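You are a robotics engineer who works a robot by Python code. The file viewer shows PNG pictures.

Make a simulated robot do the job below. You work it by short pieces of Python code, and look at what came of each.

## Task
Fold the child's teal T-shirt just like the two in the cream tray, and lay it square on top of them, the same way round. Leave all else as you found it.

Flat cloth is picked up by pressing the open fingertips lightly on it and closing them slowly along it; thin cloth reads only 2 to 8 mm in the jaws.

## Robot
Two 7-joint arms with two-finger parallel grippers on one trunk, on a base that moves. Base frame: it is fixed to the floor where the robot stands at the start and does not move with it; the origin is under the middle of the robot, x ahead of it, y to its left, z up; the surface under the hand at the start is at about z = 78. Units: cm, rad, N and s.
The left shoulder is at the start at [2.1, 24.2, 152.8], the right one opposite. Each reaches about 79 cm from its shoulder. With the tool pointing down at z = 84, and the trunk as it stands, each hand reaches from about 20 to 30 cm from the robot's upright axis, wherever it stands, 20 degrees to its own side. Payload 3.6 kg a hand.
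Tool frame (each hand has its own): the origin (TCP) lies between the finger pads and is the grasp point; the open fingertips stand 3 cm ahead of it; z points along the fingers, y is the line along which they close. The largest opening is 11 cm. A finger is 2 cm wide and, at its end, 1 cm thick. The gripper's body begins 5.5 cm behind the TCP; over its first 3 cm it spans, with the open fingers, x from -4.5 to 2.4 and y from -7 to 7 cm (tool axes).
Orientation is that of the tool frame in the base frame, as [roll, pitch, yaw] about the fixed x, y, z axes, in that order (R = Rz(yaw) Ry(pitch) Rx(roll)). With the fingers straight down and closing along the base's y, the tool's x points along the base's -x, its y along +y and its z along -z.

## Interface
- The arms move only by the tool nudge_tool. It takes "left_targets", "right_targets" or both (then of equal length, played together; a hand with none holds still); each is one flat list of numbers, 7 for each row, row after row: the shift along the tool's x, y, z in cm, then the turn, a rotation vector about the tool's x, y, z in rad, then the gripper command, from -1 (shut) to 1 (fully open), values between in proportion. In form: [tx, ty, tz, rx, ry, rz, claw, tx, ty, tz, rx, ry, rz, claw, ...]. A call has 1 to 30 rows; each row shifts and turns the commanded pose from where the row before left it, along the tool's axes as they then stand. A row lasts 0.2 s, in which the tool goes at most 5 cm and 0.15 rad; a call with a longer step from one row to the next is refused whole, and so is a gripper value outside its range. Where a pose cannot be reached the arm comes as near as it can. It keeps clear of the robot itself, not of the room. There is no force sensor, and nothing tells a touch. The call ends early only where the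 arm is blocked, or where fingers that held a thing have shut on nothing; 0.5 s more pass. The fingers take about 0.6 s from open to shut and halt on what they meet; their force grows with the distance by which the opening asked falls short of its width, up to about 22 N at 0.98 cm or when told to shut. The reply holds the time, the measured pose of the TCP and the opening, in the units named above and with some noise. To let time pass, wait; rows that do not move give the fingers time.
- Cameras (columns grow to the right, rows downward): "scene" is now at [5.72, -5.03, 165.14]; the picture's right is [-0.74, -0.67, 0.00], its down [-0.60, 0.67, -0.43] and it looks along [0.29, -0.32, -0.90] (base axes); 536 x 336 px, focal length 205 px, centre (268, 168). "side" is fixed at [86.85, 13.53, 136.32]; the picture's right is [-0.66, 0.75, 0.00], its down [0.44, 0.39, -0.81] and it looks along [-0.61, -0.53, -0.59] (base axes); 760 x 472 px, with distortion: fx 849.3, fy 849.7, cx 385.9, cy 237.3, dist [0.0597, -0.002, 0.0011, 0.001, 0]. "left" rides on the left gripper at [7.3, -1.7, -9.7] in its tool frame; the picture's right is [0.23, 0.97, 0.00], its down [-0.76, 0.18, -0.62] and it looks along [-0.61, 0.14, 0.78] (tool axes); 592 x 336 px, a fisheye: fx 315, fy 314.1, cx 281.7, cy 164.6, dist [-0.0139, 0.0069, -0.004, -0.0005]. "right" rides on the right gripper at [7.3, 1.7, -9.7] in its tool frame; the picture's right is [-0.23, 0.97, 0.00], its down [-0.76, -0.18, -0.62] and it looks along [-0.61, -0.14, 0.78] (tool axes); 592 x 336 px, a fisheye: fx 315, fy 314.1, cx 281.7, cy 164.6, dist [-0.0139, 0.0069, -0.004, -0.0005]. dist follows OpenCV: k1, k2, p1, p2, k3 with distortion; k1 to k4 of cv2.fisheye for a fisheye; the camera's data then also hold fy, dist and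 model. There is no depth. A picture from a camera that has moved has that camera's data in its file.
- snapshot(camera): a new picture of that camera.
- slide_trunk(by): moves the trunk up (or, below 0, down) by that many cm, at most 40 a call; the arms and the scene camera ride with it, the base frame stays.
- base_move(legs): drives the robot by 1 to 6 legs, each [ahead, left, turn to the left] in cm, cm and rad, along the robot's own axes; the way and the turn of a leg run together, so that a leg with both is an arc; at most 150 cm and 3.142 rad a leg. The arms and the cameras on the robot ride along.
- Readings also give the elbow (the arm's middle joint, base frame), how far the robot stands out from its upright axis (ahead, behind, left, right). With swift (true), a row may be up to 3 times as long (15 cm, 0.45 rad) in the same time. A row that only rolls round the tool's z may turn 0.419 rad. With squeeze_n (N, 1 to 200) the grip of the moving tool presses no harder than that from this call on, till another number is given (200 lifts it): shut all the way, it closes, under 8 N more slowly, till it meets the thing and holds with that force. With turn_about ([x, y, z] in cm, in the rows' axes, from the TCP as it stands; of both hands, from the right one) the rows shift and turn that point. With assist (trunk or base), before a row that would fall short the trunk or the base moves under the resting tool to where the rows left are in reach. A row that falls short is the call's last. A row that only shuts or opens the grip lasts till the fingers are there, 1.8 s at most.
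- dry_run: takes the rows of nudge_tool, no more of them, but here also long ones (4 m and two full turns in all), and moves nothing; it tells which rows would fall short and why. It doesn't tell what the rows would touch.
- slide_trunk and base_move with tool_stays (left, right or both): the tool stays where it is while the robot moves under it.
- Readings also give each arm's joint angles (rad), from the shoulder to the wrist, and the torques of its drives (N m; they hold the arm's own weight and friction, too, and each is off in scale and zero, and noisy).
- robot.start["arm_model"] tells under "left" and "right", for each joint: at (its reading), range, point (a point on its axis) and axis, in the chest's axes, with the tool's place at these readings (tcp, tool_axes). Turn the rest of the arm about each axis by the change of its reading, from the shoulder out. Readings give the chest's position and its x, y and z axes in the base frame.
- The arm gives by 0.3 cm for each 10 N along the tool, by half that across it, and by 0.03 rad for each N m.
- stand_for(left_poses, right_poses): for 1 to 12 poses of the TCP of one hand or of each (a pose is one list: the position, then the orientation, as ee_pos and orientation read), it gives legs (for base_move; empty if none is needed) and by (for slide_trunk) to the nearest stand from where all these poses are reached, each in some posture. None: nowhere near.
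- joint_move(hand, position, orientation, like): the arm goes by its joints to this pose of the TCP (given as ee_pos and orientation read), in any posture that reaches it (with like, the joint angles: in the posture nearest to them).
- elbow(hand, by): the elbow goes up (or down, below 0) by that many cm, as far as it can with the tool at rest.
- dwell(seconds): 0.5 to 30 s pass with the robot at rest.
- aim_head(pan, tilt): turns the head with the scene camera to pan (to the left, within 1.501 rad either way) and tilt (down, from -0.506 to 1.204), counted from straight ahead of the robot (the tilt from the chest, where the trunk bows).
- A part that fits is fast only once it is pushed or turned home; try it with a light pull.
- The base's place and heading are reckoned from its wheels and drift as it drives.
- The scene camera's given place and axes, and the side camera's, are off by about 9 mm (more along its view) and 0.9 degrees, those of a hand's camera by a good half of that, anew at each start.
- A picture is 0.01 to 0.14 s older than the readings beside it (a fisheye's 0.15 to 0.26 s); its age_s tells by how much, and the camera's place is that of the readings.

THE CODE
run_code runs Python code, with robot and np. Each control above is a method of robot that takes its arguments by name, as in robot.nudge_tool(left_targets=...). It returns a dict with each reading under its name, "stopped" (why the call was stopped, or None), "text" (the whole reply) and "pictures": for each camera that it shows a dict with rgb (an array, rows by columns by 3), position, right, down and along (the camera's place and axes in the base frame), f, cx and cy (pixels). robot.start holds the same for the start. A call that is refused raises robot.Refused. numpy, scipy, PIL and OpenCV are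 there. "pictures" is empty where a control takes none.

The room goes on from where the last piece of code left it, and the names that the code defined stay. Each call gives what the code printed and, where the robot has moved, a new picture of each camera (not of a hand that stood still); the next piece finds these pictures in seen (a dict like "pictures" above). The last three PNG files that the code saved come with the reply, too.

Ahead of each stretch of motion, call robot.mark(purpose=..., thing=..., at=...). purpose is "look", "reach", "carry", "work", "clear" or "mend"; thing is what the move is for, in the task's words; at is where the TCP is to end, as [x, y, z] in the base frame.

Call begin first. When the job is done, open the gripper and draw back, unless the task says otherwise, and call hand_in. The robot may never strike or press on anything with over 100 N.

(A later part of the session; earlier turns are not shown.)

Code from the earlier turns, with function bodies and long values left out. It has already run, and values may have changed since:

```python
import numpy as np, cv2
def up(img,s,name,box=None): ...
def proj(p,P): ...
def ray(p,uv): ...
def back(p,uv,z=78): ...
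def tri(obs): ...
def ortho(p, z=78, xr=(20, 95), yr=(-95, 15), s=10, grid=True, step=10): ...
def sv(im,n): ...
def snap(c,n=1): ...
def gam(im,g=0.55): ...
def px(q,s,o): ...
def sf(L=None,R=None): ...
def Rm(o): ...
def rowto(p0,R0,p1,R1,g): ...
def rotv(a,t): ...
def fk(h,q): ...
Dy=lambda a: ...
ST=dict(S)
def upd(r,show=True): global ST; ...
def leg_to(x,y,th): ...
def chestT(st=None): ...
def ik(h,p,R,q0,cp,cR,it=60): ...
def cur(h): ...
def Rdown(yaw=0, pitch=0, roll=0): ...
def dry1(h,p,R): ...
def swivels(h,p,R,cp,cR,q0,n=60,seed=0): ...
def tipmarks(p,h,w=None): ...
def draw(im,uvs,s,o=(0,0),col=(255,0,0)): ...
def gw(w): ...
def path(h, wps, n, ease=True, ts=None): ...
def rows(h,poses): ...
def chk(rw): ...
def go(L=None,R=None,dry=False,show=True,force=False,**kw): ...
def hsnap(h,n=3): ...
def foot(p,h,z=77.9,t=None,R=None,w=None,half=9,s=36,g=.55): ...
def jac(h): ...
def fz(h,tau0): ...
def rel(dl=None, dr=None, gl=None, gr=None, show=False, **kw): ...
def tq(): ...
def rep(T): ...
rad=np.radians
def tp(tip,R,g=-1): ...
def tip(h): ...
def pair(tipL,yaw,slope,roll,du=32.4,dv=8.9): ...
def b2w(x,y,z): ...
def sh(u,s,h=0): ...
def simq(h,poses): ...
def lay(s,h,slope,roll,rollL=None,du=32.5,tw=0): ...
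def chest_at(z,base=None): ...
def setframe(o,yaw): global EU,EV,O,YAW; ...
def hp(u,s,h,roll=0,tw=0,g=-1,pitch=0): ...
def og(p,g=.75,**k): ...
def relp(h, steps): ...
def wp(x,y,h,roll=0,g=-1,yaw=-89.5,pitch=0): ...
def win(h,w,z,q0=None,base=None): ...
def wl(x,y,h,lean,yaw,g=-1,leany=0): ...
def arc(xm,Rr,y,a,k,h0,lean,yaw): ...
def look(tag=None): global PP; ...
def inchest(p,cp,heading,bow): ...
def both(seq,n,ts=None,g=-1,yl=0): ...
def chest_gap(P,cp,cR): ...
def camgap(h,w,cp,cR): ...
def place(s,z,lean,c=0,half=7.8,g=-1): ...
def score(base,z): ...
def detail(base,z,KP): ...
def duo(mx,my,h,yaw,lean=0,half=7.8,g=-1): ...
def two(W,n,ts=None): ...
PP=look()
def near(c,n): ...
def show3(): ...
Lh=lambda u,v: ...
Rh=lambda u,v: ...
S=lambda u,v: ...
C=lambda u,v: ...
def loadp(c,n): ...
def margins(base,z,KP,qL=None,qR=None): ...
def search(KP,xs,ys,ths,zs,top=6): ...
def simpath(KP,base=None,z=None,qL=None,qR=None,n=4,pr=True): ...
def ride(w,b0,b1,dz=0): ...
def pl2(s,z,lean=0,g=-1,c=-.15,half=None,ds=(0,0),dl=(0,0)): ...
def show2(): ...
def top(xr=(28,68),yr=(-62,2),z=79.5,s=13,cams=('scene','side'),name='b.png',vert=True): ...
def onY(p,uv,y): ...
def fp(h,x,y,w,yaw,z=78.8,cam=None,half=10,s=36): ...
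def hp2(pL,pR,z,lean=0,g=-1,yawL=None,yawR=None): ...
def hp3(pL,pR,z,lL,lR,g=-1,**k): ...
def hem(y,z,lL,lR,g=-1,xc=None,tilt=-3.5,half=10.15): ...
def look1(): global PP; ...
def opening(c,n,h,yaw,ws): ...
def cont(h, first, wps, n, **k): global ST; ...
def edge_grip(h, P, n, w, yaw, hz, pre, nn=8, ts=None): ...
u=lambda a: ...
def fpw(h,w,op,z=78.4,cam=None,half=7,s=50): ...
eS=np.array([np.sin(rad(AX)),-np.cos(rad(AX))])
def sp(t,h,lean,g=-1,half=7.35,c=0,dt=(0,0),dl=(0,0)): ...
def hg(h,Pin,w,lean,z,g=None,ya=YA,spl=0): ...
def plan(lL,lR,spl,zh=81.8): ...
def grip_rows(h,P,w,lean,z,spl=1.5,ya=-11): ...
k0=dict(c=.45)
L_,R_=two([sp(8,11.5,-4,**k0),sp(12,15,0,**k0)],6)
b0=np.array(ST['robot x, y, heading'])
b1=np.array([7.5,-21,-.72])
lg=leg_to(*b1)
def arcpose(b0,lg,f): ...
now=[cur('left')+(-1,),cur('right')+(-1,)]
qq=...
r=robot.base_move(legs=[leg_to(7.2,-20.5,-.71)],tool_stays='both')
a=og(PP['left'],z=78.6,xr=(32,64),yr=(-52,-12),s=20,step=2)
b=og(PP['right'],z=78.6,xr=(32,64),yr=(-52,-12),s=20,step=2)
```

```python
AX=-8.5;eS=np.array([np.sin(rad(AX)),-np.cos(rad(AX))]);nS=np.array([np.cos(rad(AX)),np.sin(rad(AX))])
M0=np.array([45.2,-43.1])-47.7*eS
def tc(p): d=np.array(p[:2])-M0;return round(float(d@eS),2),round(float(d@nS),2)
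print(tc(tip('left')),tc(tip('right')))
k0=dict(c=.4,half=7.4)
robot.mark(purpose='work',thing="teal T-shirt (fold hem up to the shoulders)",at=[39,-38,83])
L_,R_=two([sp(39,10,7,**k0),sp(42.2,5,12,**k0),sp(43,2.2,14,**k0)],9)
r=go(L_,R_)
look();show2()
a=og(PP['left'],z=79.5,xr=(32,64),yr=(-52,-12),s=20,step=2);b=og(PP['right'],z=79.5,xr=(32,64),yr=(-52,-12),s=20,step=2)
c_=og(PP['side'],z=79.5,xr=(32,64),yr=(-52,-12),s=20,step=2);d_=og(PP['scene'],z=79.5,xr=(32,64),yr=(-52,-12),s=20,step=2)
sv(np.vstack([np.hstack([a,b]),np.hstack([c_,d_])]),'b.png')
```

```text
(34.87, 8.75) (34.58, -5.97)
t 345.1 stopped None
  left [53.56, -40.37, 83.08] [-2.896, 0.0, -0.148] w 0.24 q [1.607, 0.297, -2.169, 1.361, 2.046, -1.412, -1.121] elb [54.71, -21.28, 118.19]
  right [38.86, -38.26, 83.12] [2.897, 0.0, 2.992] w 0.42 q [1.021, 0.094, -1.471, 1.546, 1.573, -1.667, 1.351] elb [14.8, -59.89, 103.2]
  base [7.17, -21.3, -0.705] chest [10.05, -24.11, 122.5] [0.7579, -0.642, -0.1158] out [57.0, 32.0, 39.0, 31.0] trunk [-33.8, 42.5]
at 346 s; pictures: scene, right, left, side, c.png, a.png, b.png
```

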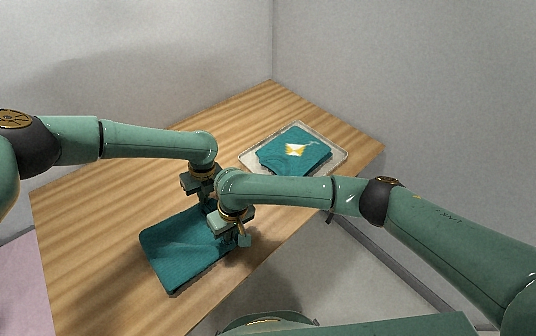

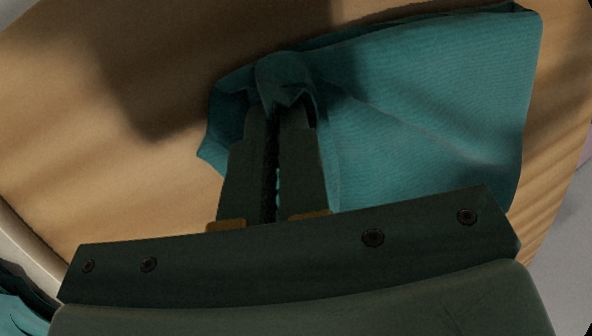

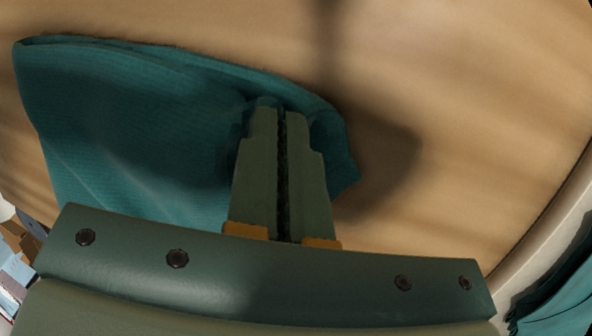

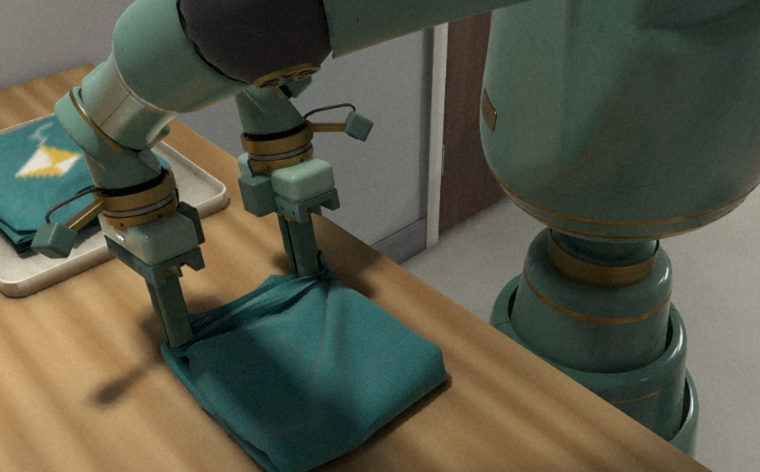

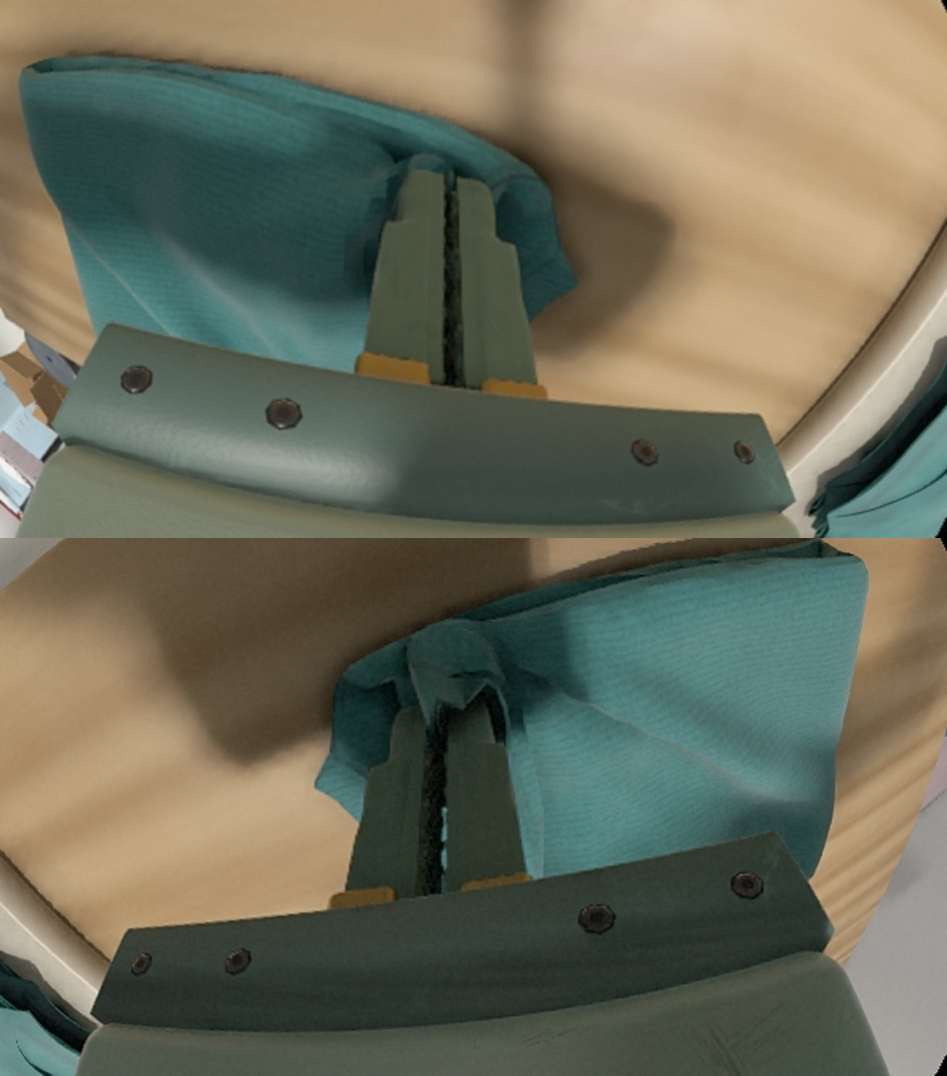

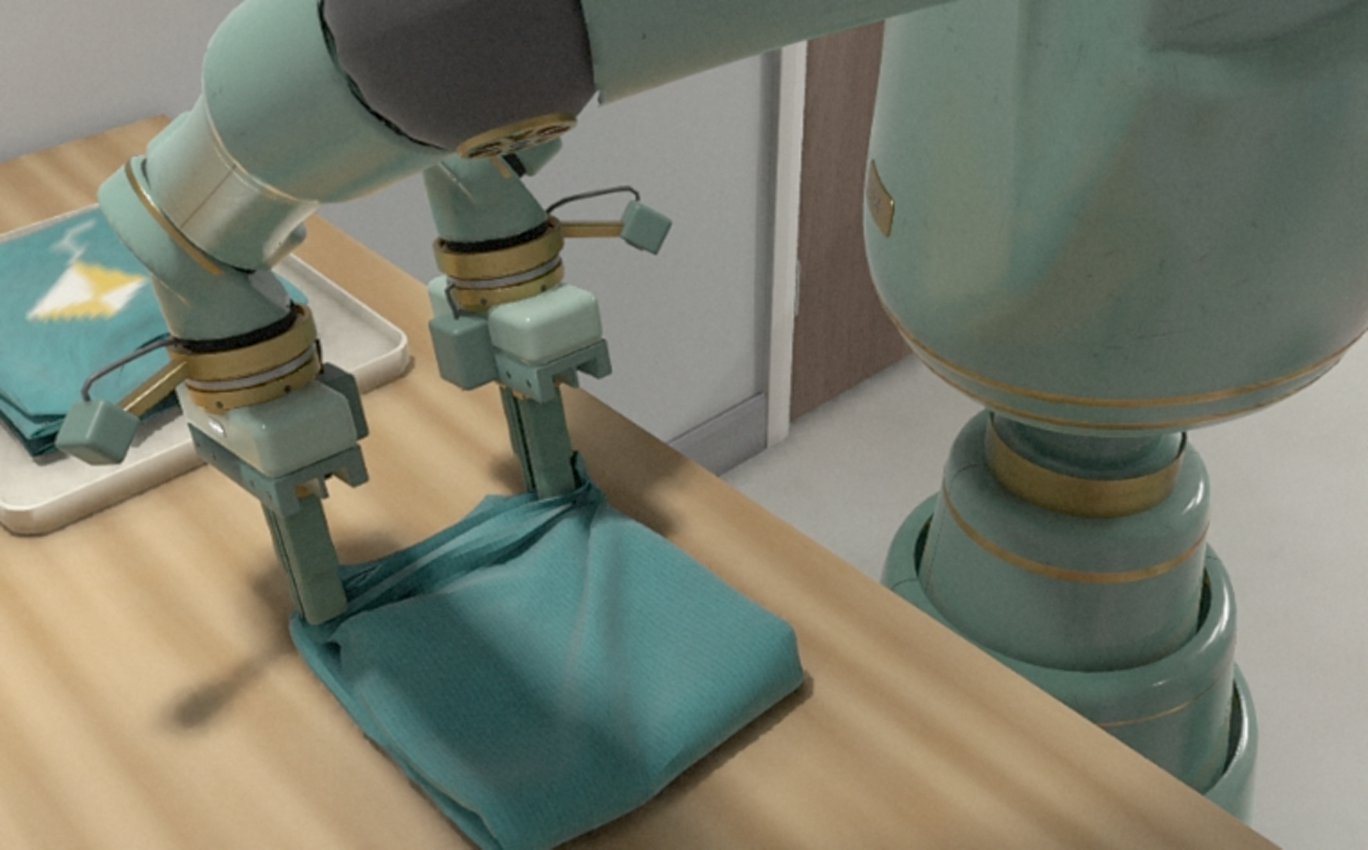

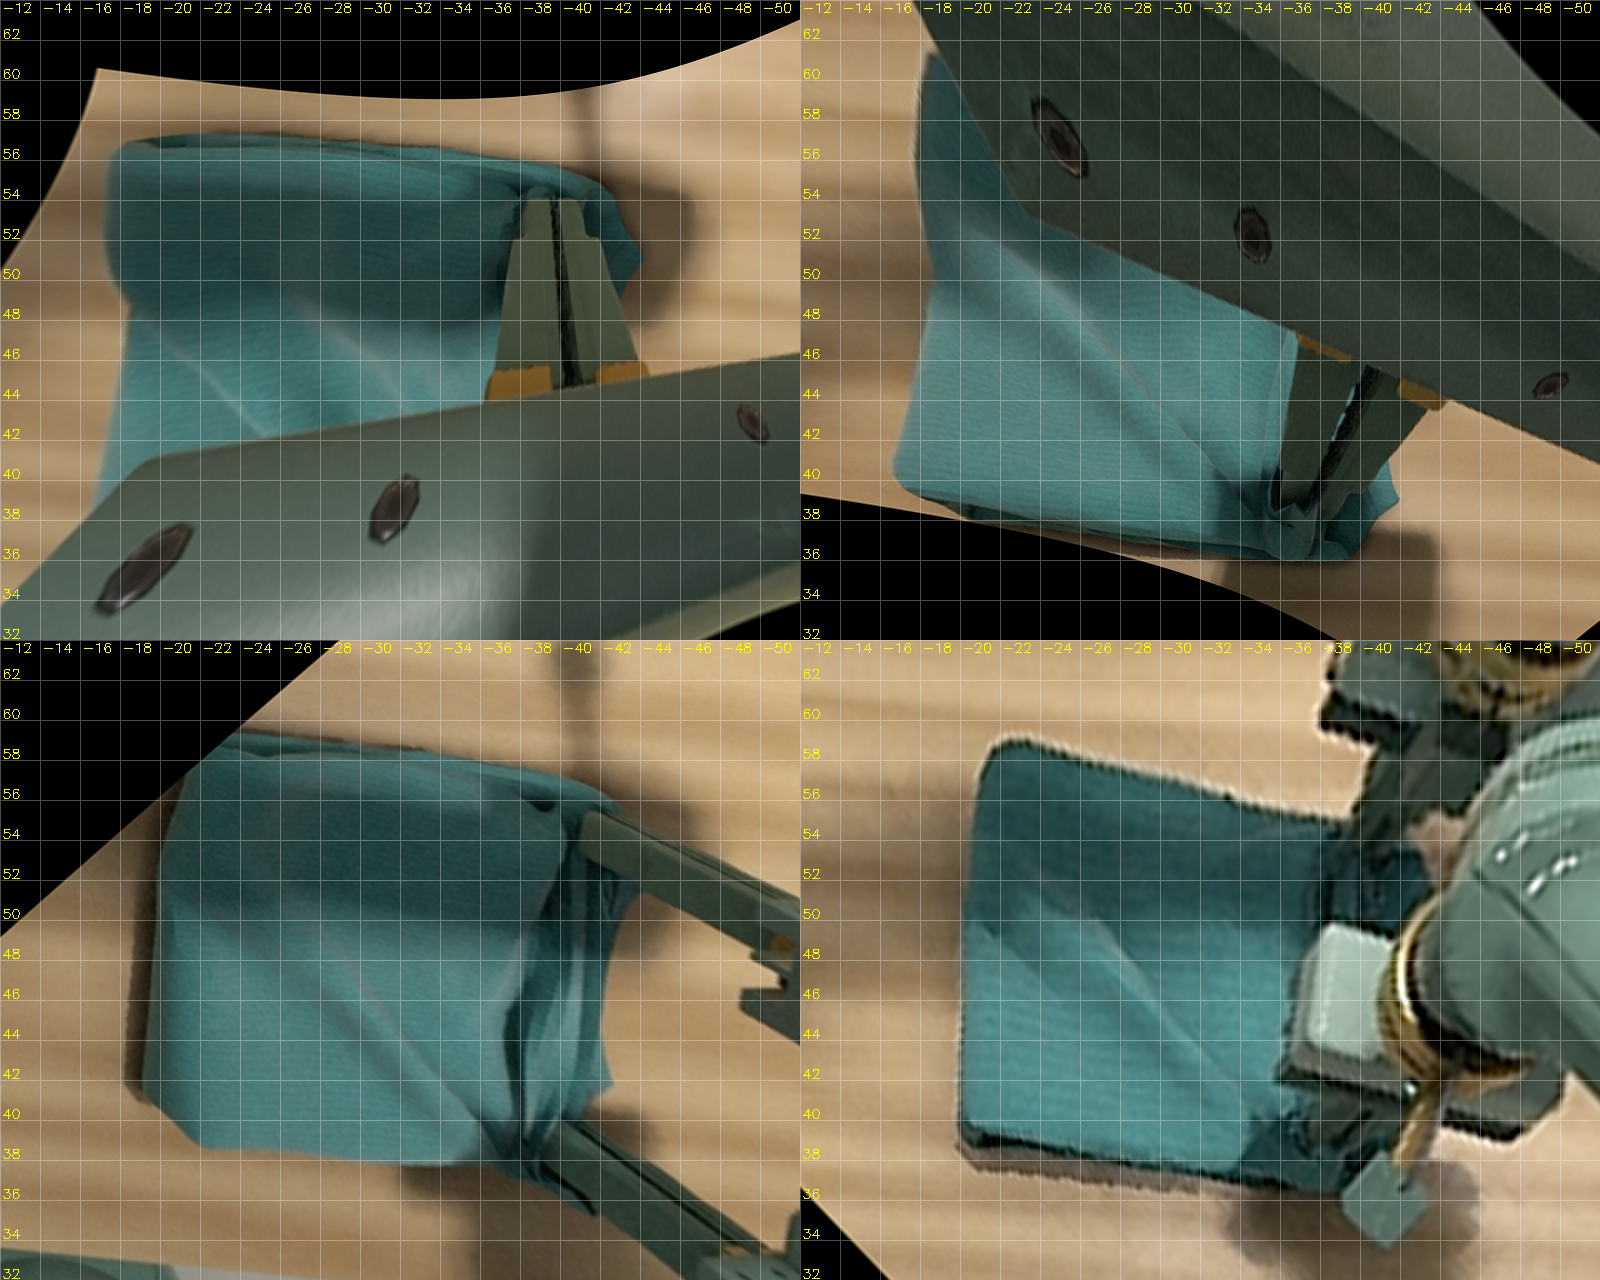

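```python
robot.mark(purpose='clear',thing="teal T-shirt (hem)",at=[38.3,-40,88])
L_,R_=two([sp(43.5,2.0,10,gw(1.3),**k0),sp(44.2,2.0,5,gw(2.6),**k0),sp(45.6,2.2,0,gw(3.0),**k0),sp(46.6,3.6,0,gw(3.6),**k0),sp(45,7,6,gw(4.6),c=.2,half=7.7)],11,ts=[1.5,3,5,7,11])
r=go(L_,R_)
look();show2()
def quad(z=79.5,xr=(32,64),yr=(-52,-12),s=20):
    I=[og(PP[c],z=z,xr=xr,yr=yr,s=s,step=2) for c in('left','right','side','scene')];sv(np.vstack([np.hstack(I[:2]),np.hstack(I[2:])]),'b.png')
quad()
```

```text
t 348.3 stopped None
  left [53.29, -41.85, 87.99] [-3.04, 0.002, -0.148] w 4.62 q [1.709, 0.391, -2.114, 1.52, 2.016, -1.344, -1.107] elb [56.11, -18.89, 121.4]
  right [38.07, -39.53, 88.01] [3.037, 0.0, 2.992] w 4.62 q [1.173, 0.093, -1.52, 1.67, 1.705, -1.854, 1.587] elb [16.8, -61.4, 107.0]
  base [7.17, -21.3, -0.705] chest [10.05, -24.11, 122.49] [0.7579, -0.642, -0.1159] out [57.0, 32.0, 42.0, 31.0] trunk [-33.8, 42.5]
at 348 s; pictures: scene, right, left, side, c.png, a.png, b.png
```

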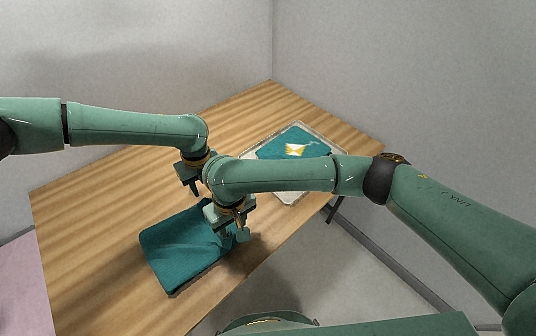

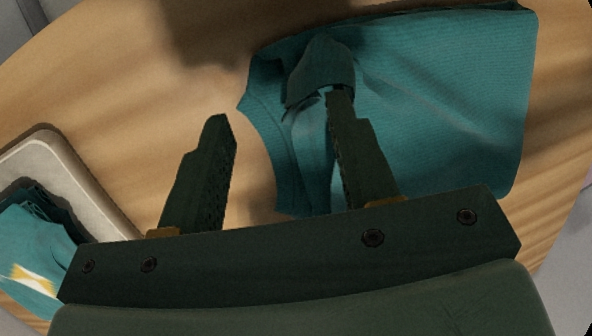

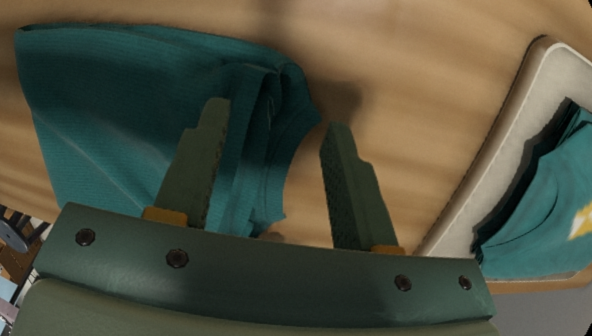

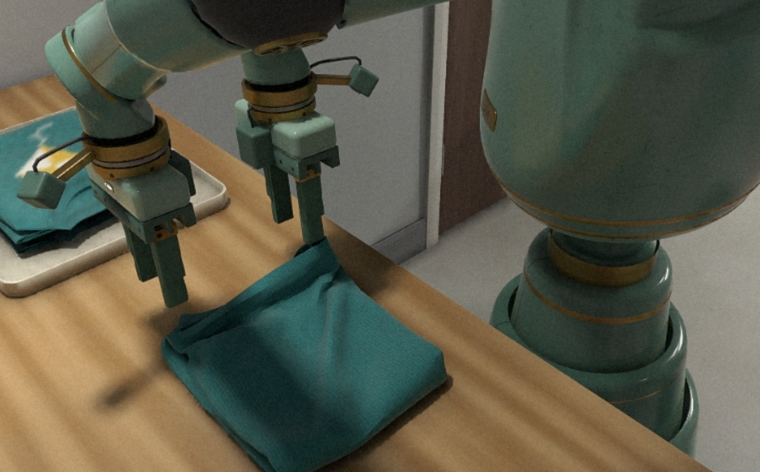

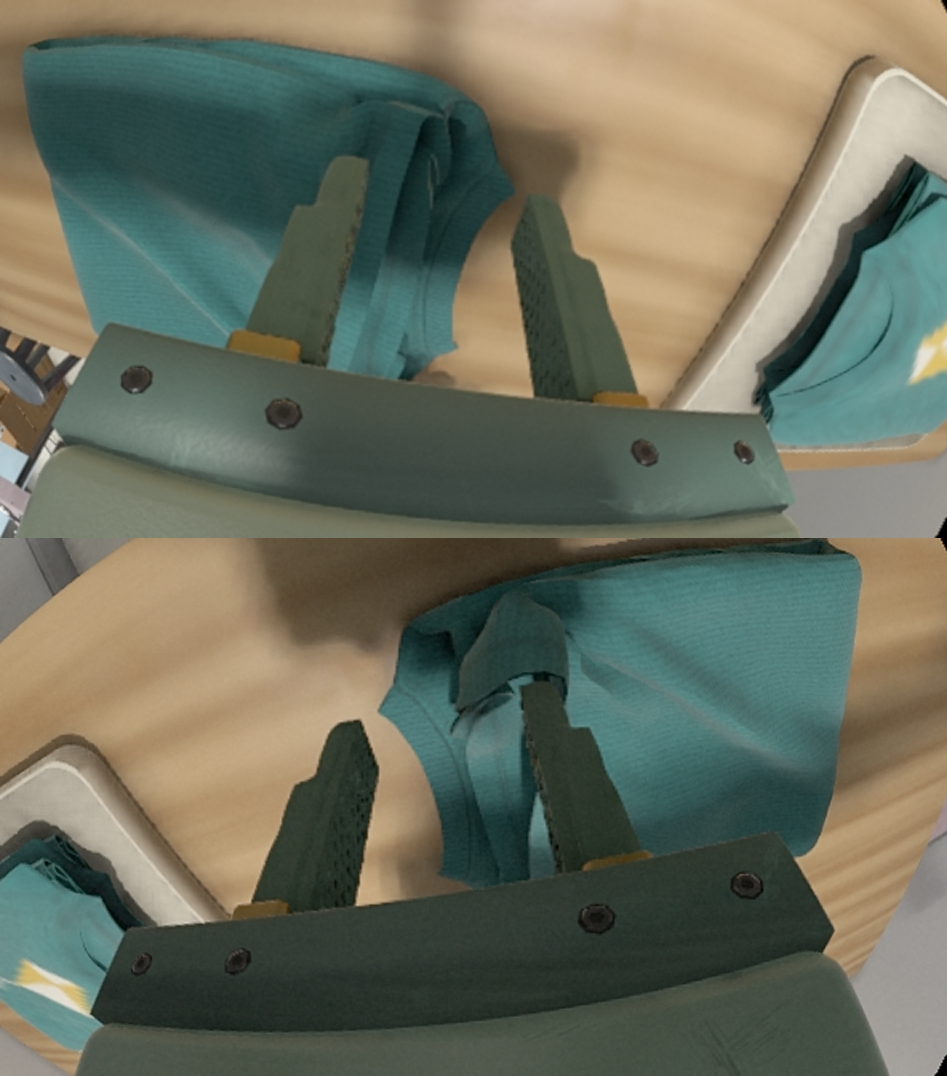

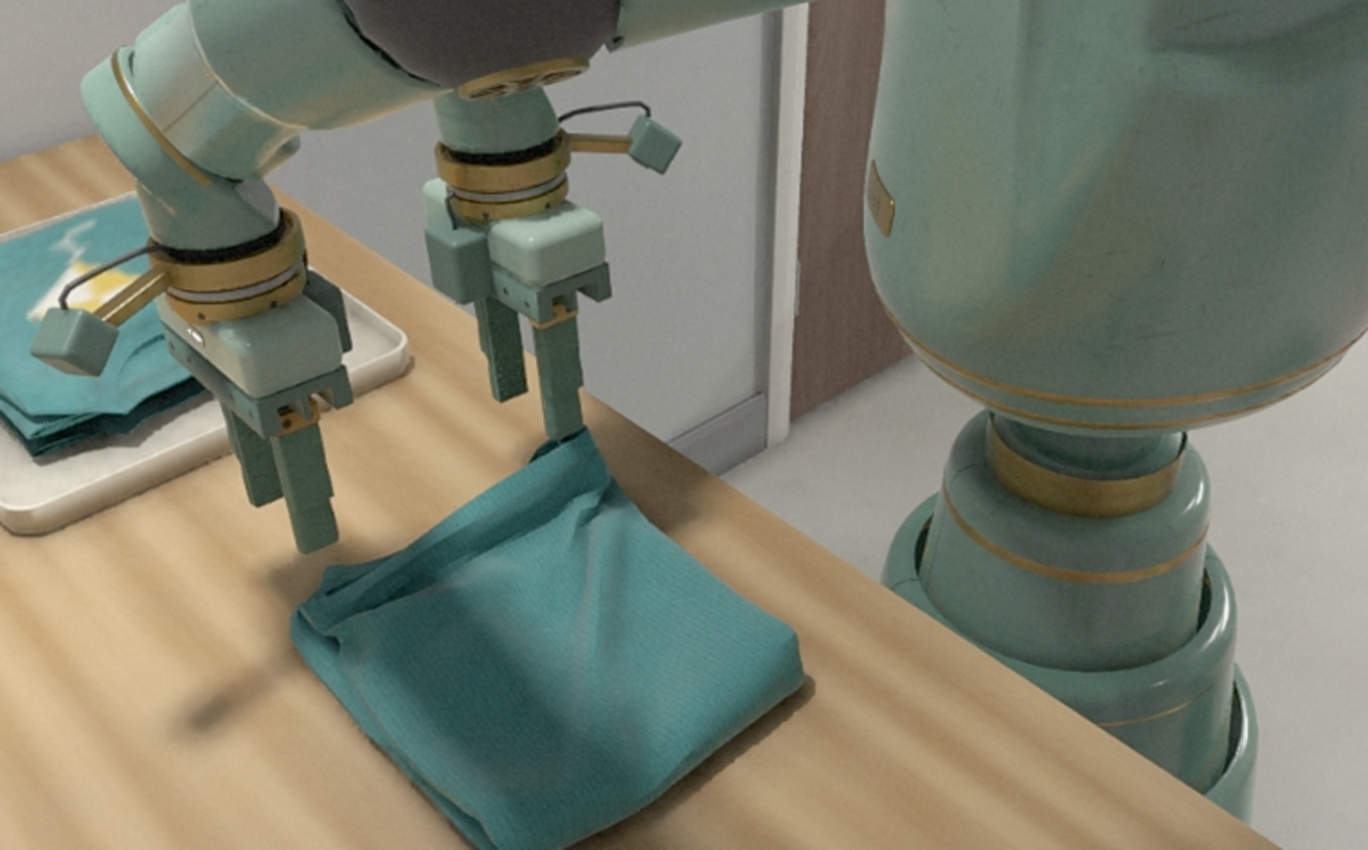

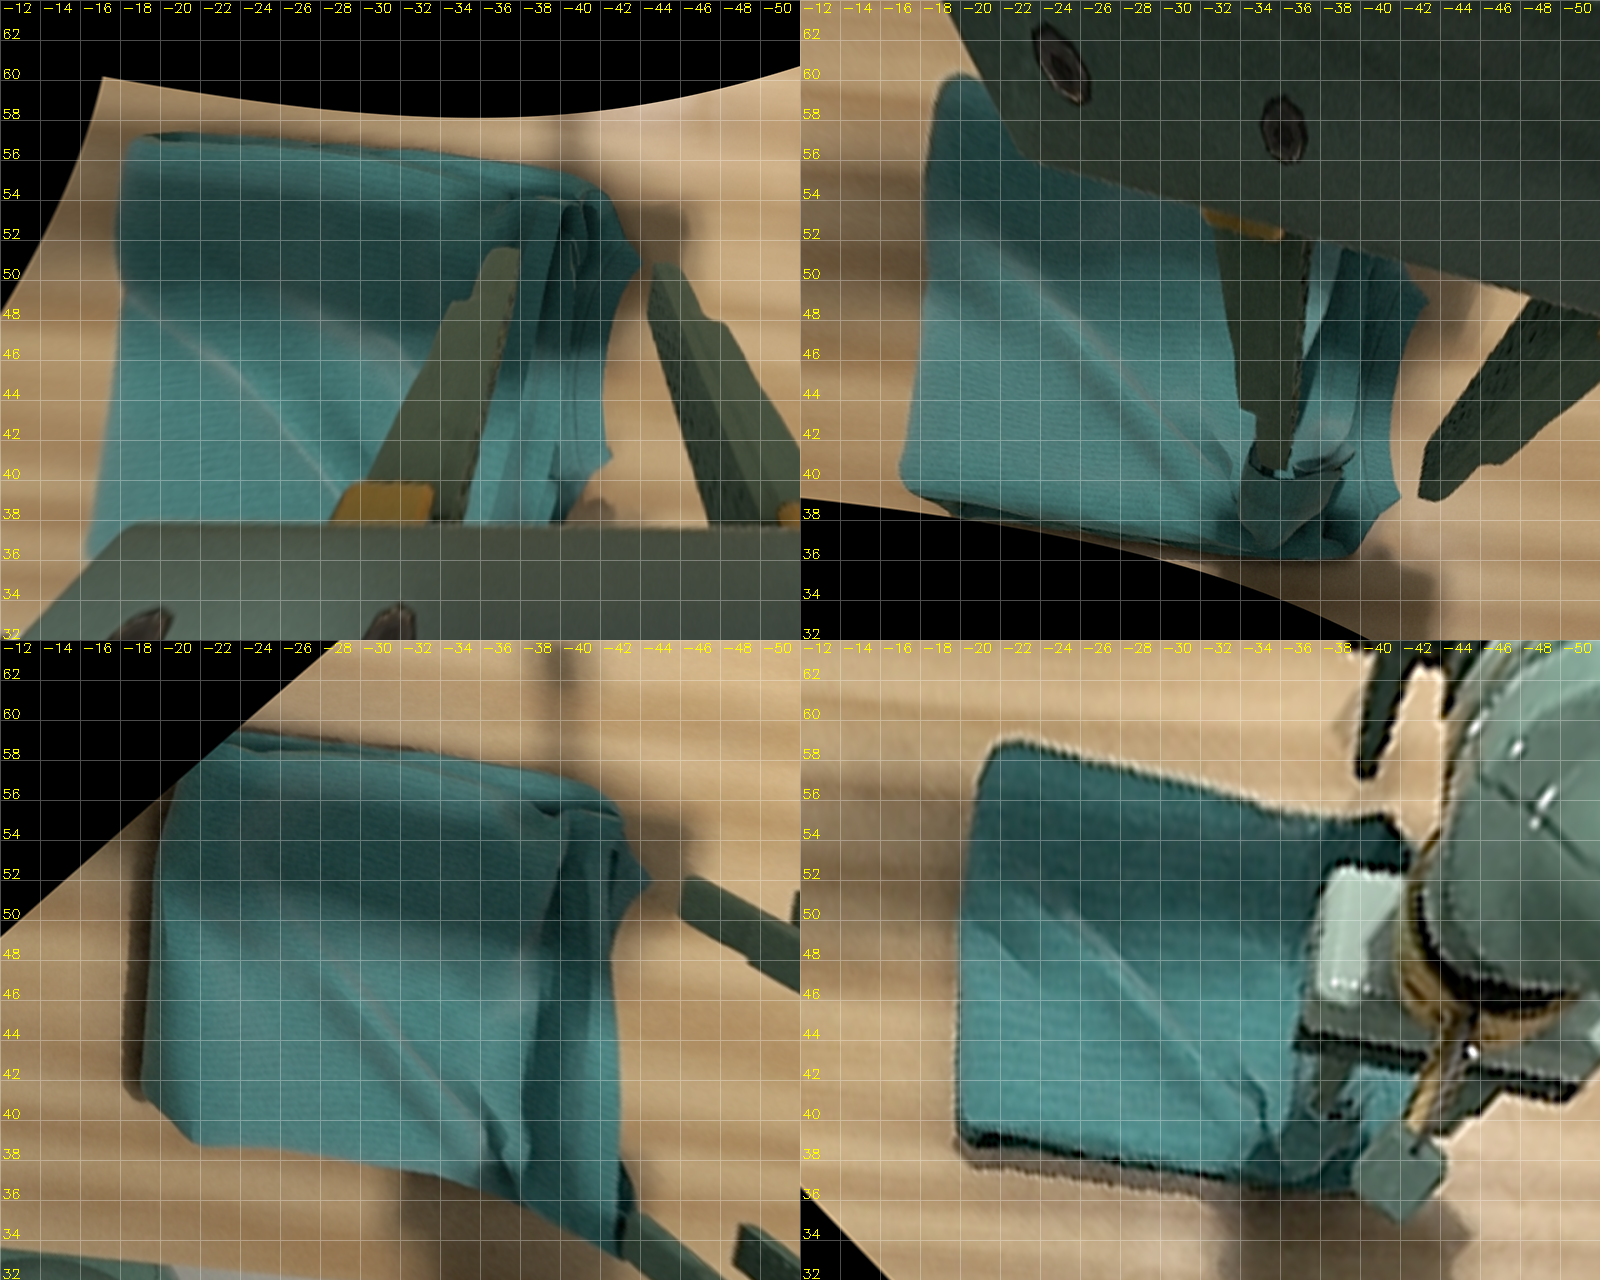

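```python
up(gam(PP['right']['f32'],.5),5.5,'c.png',(225,10,400,225))
up(gam(PP['side']['f32'],.55),6,'a.png',(150,200,370,380))
up(gam(PP['left']['f32'],.5),5,'b.png',(170,30,350,250))
```

```text
at 348 s; pictures: c.png, a.png, b.png
```

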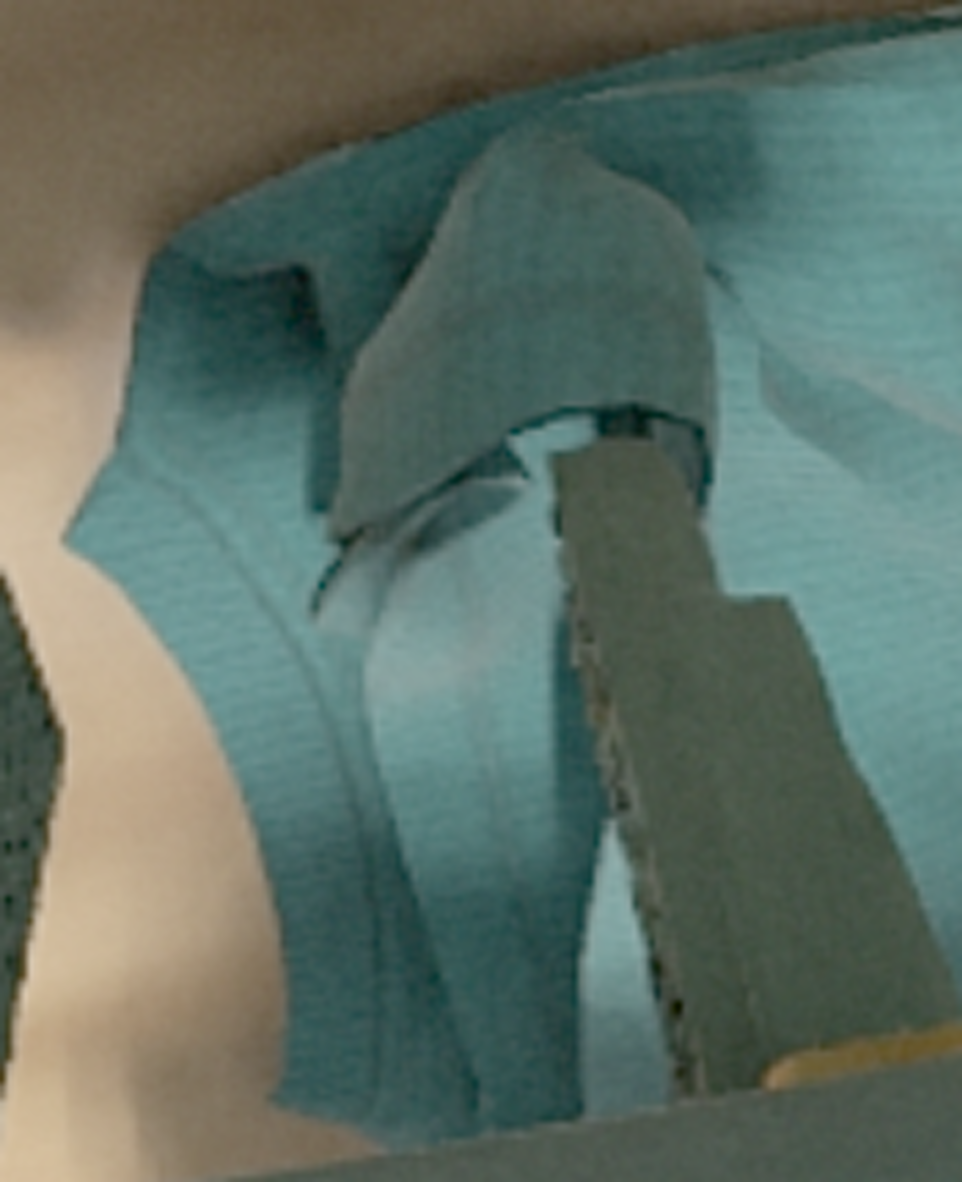

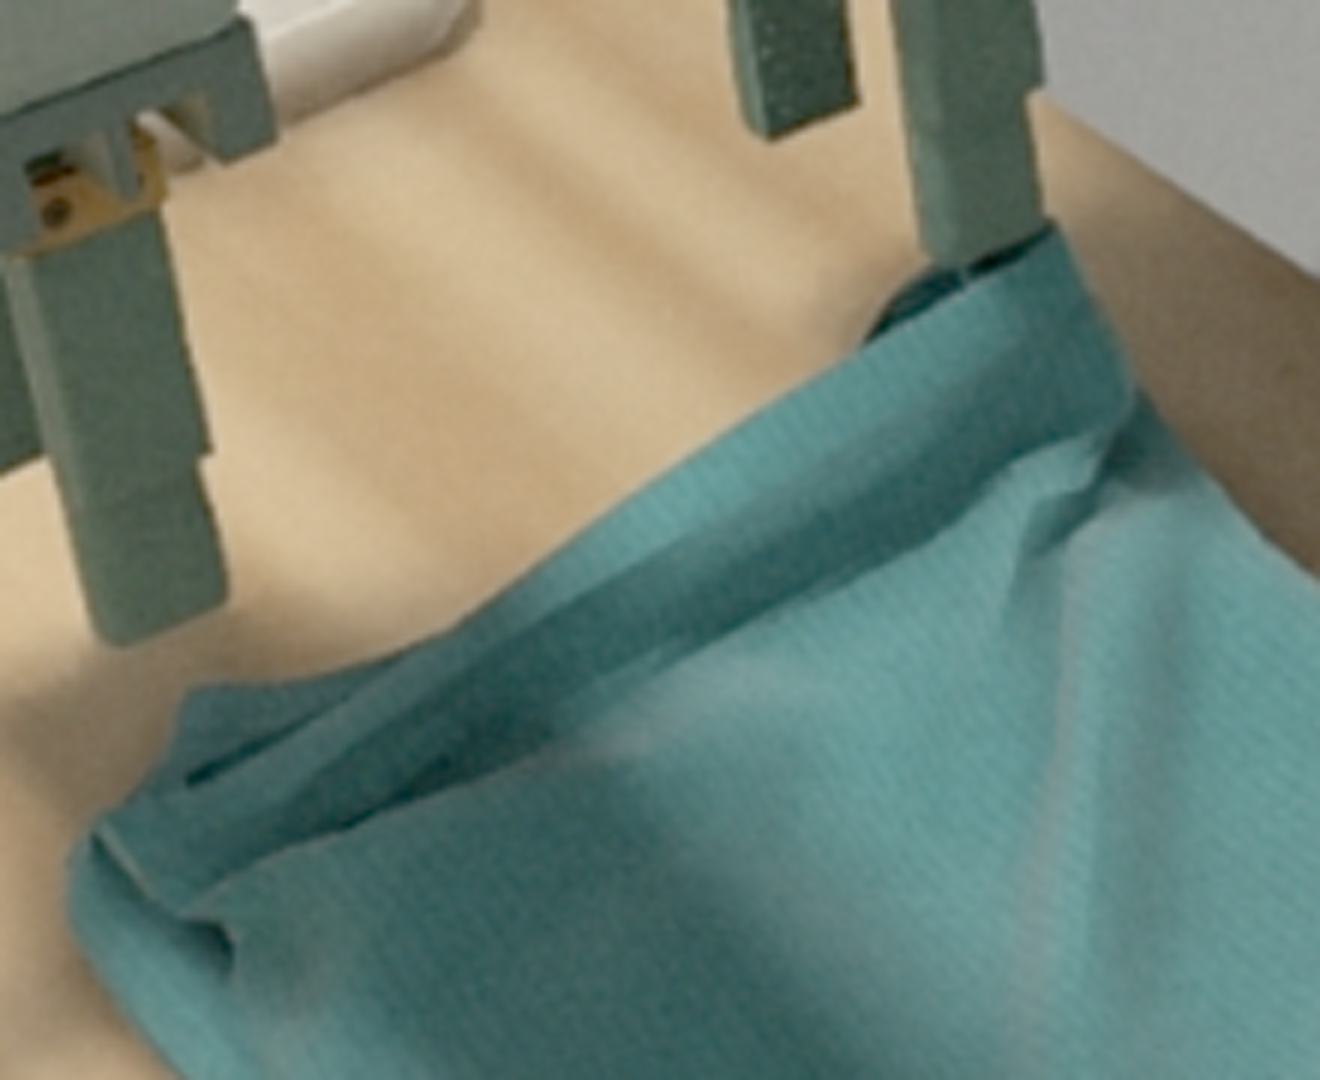

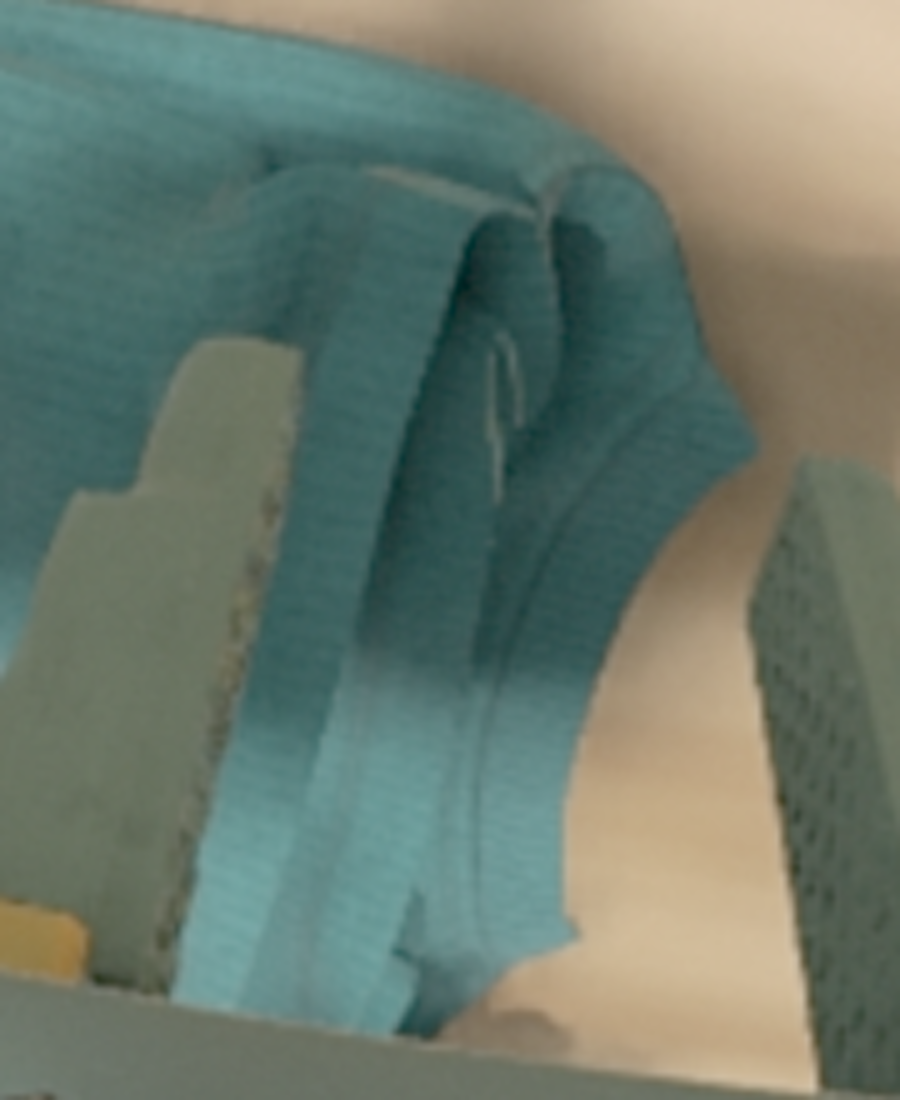

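```python
def hs(h,t,c,w,lean,z,g=None):
    # inner (+y) finger's tip corner at strip position t,c and height z
    Rr=rotv([0,0,1],rad(AX))@rotv([1,0,0],rad(lean))@Rdown(rad(180 if h=='left' else 0))
    yv=Rr[:,1]*np.sign(Rr[1,1]);P=M0+t*eS+c*nS
    return tp(np.r_[P,z]-yv*w/2,Rr,gw(w) if g is None else g)
cL,cR_=7.35,-8.05
WL=hs('left',42.7,cL,4.6,8.5,78.8);WR=hs('right',42.5,cR_,4.8,8.5,78.85)
print(WL[0],WR[0],tc(tip('left')),tc(tip('right')))
I=[np.hstack([fpw('left',WL,4.6,z=z,half=6,s=50),fpw('right',WR,4.8,z=z,half=6,s=50)]) for z in(78.5,80.5)]
sv(np.vstack(I),'b.png')
```

```text
[ 52.80654332 -41.92962788  81.42708594] [ 37.59064233 -39.55337502  81.462305  ] (44.96, 7.81) (44.91, -7.58)
at 348 s; pictures: b.png
```

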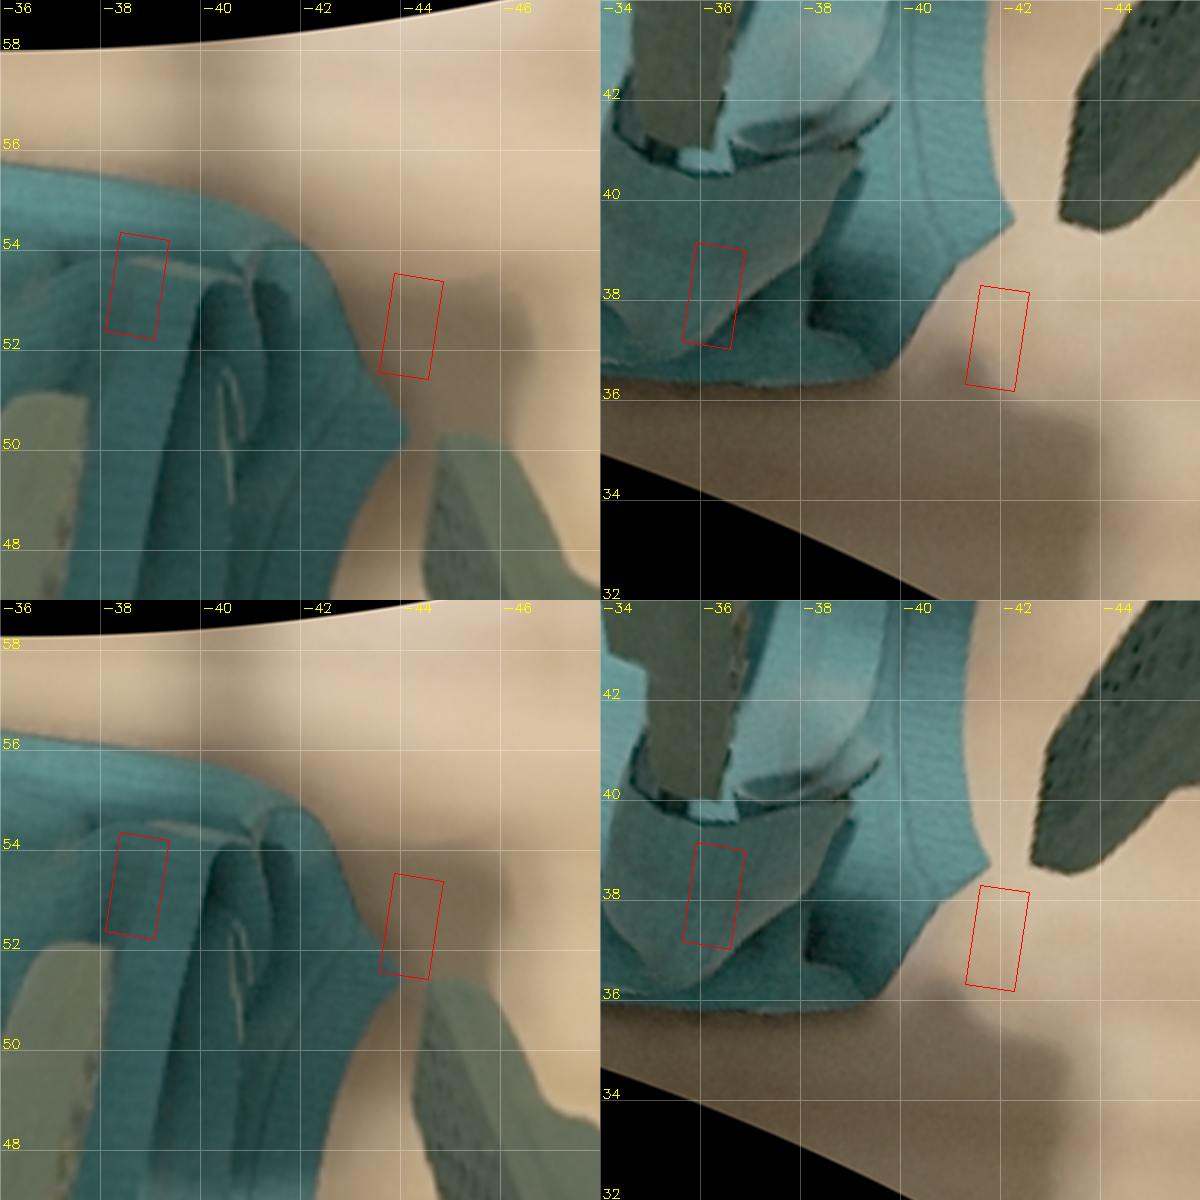

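```python
cL=7.5
robot.mark(purpose='reach',thing="teal T-shirt (open end of the folded packet)",at=[37.9,-37.5,81.8])
R_=path('right',[hs('right',42.3,-7.7,5,6,86.6),hs('right',40,cR_,6.8,7,86.3),hs('right',39.8,cR_,7.2,7,82.3),hs('right',41.2,cR_,6.1,8,80.2),hs('right',42.3,cR_,5.1,9.3,78.87)],11,ts=[2,4.5,8,10.5,13])
L_=path('left',[hs('left',41.6,7.6,5.6,7,83.5),hs('left',41.3,cL,6,8,80.8),hs('left',42.2,cL,5.1,9,78.85)],11,ts=[5,9,13])
for w,ln,g in[(4.3,10.5,None),(3.5,12,None),(2.7,13,None),(1.9,14,None),(1.2,14,gw(1.1)),(.75,14,-1),(.65,14.3,-1)]:
    L_.append(hs('left',42.2,cL,w,ln,78.85,g));R_.append(hs('right',42.3,cR_,w,ln,78.87,g))
T0=tq()
r=go(L_,R_)
if r:
    look();show2()
```

```text
t 352.2 stopped None
  left [53.3, -39.86, 81.74] [-2.895, -0.002, -0.148] w 0.7 q [1.581, 0.293, -2.183, 1.354, 2.016, -1.381, -1.124] elb [54.5, -21.31, 117.52]
  right [37.93, -37.71, 81.75] [2.892, 0.004, 2.998] w 0.67 q [0.984, 0.103, -1.484, 1.555, 1.527, -1.639, 1.337] elb [14.09, -59.62, 102.29]
  base [7.17, -21.3, -0.705] chest [10.0, -24.1, 122.56] [0.7579, -0.6421, -0.1151] out [57.0, 32.0, 39.0, 31.0] trunk [-33.8, 42.5]
at 355 s; pictures: scene, right, left, side, c.png, a.png
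```

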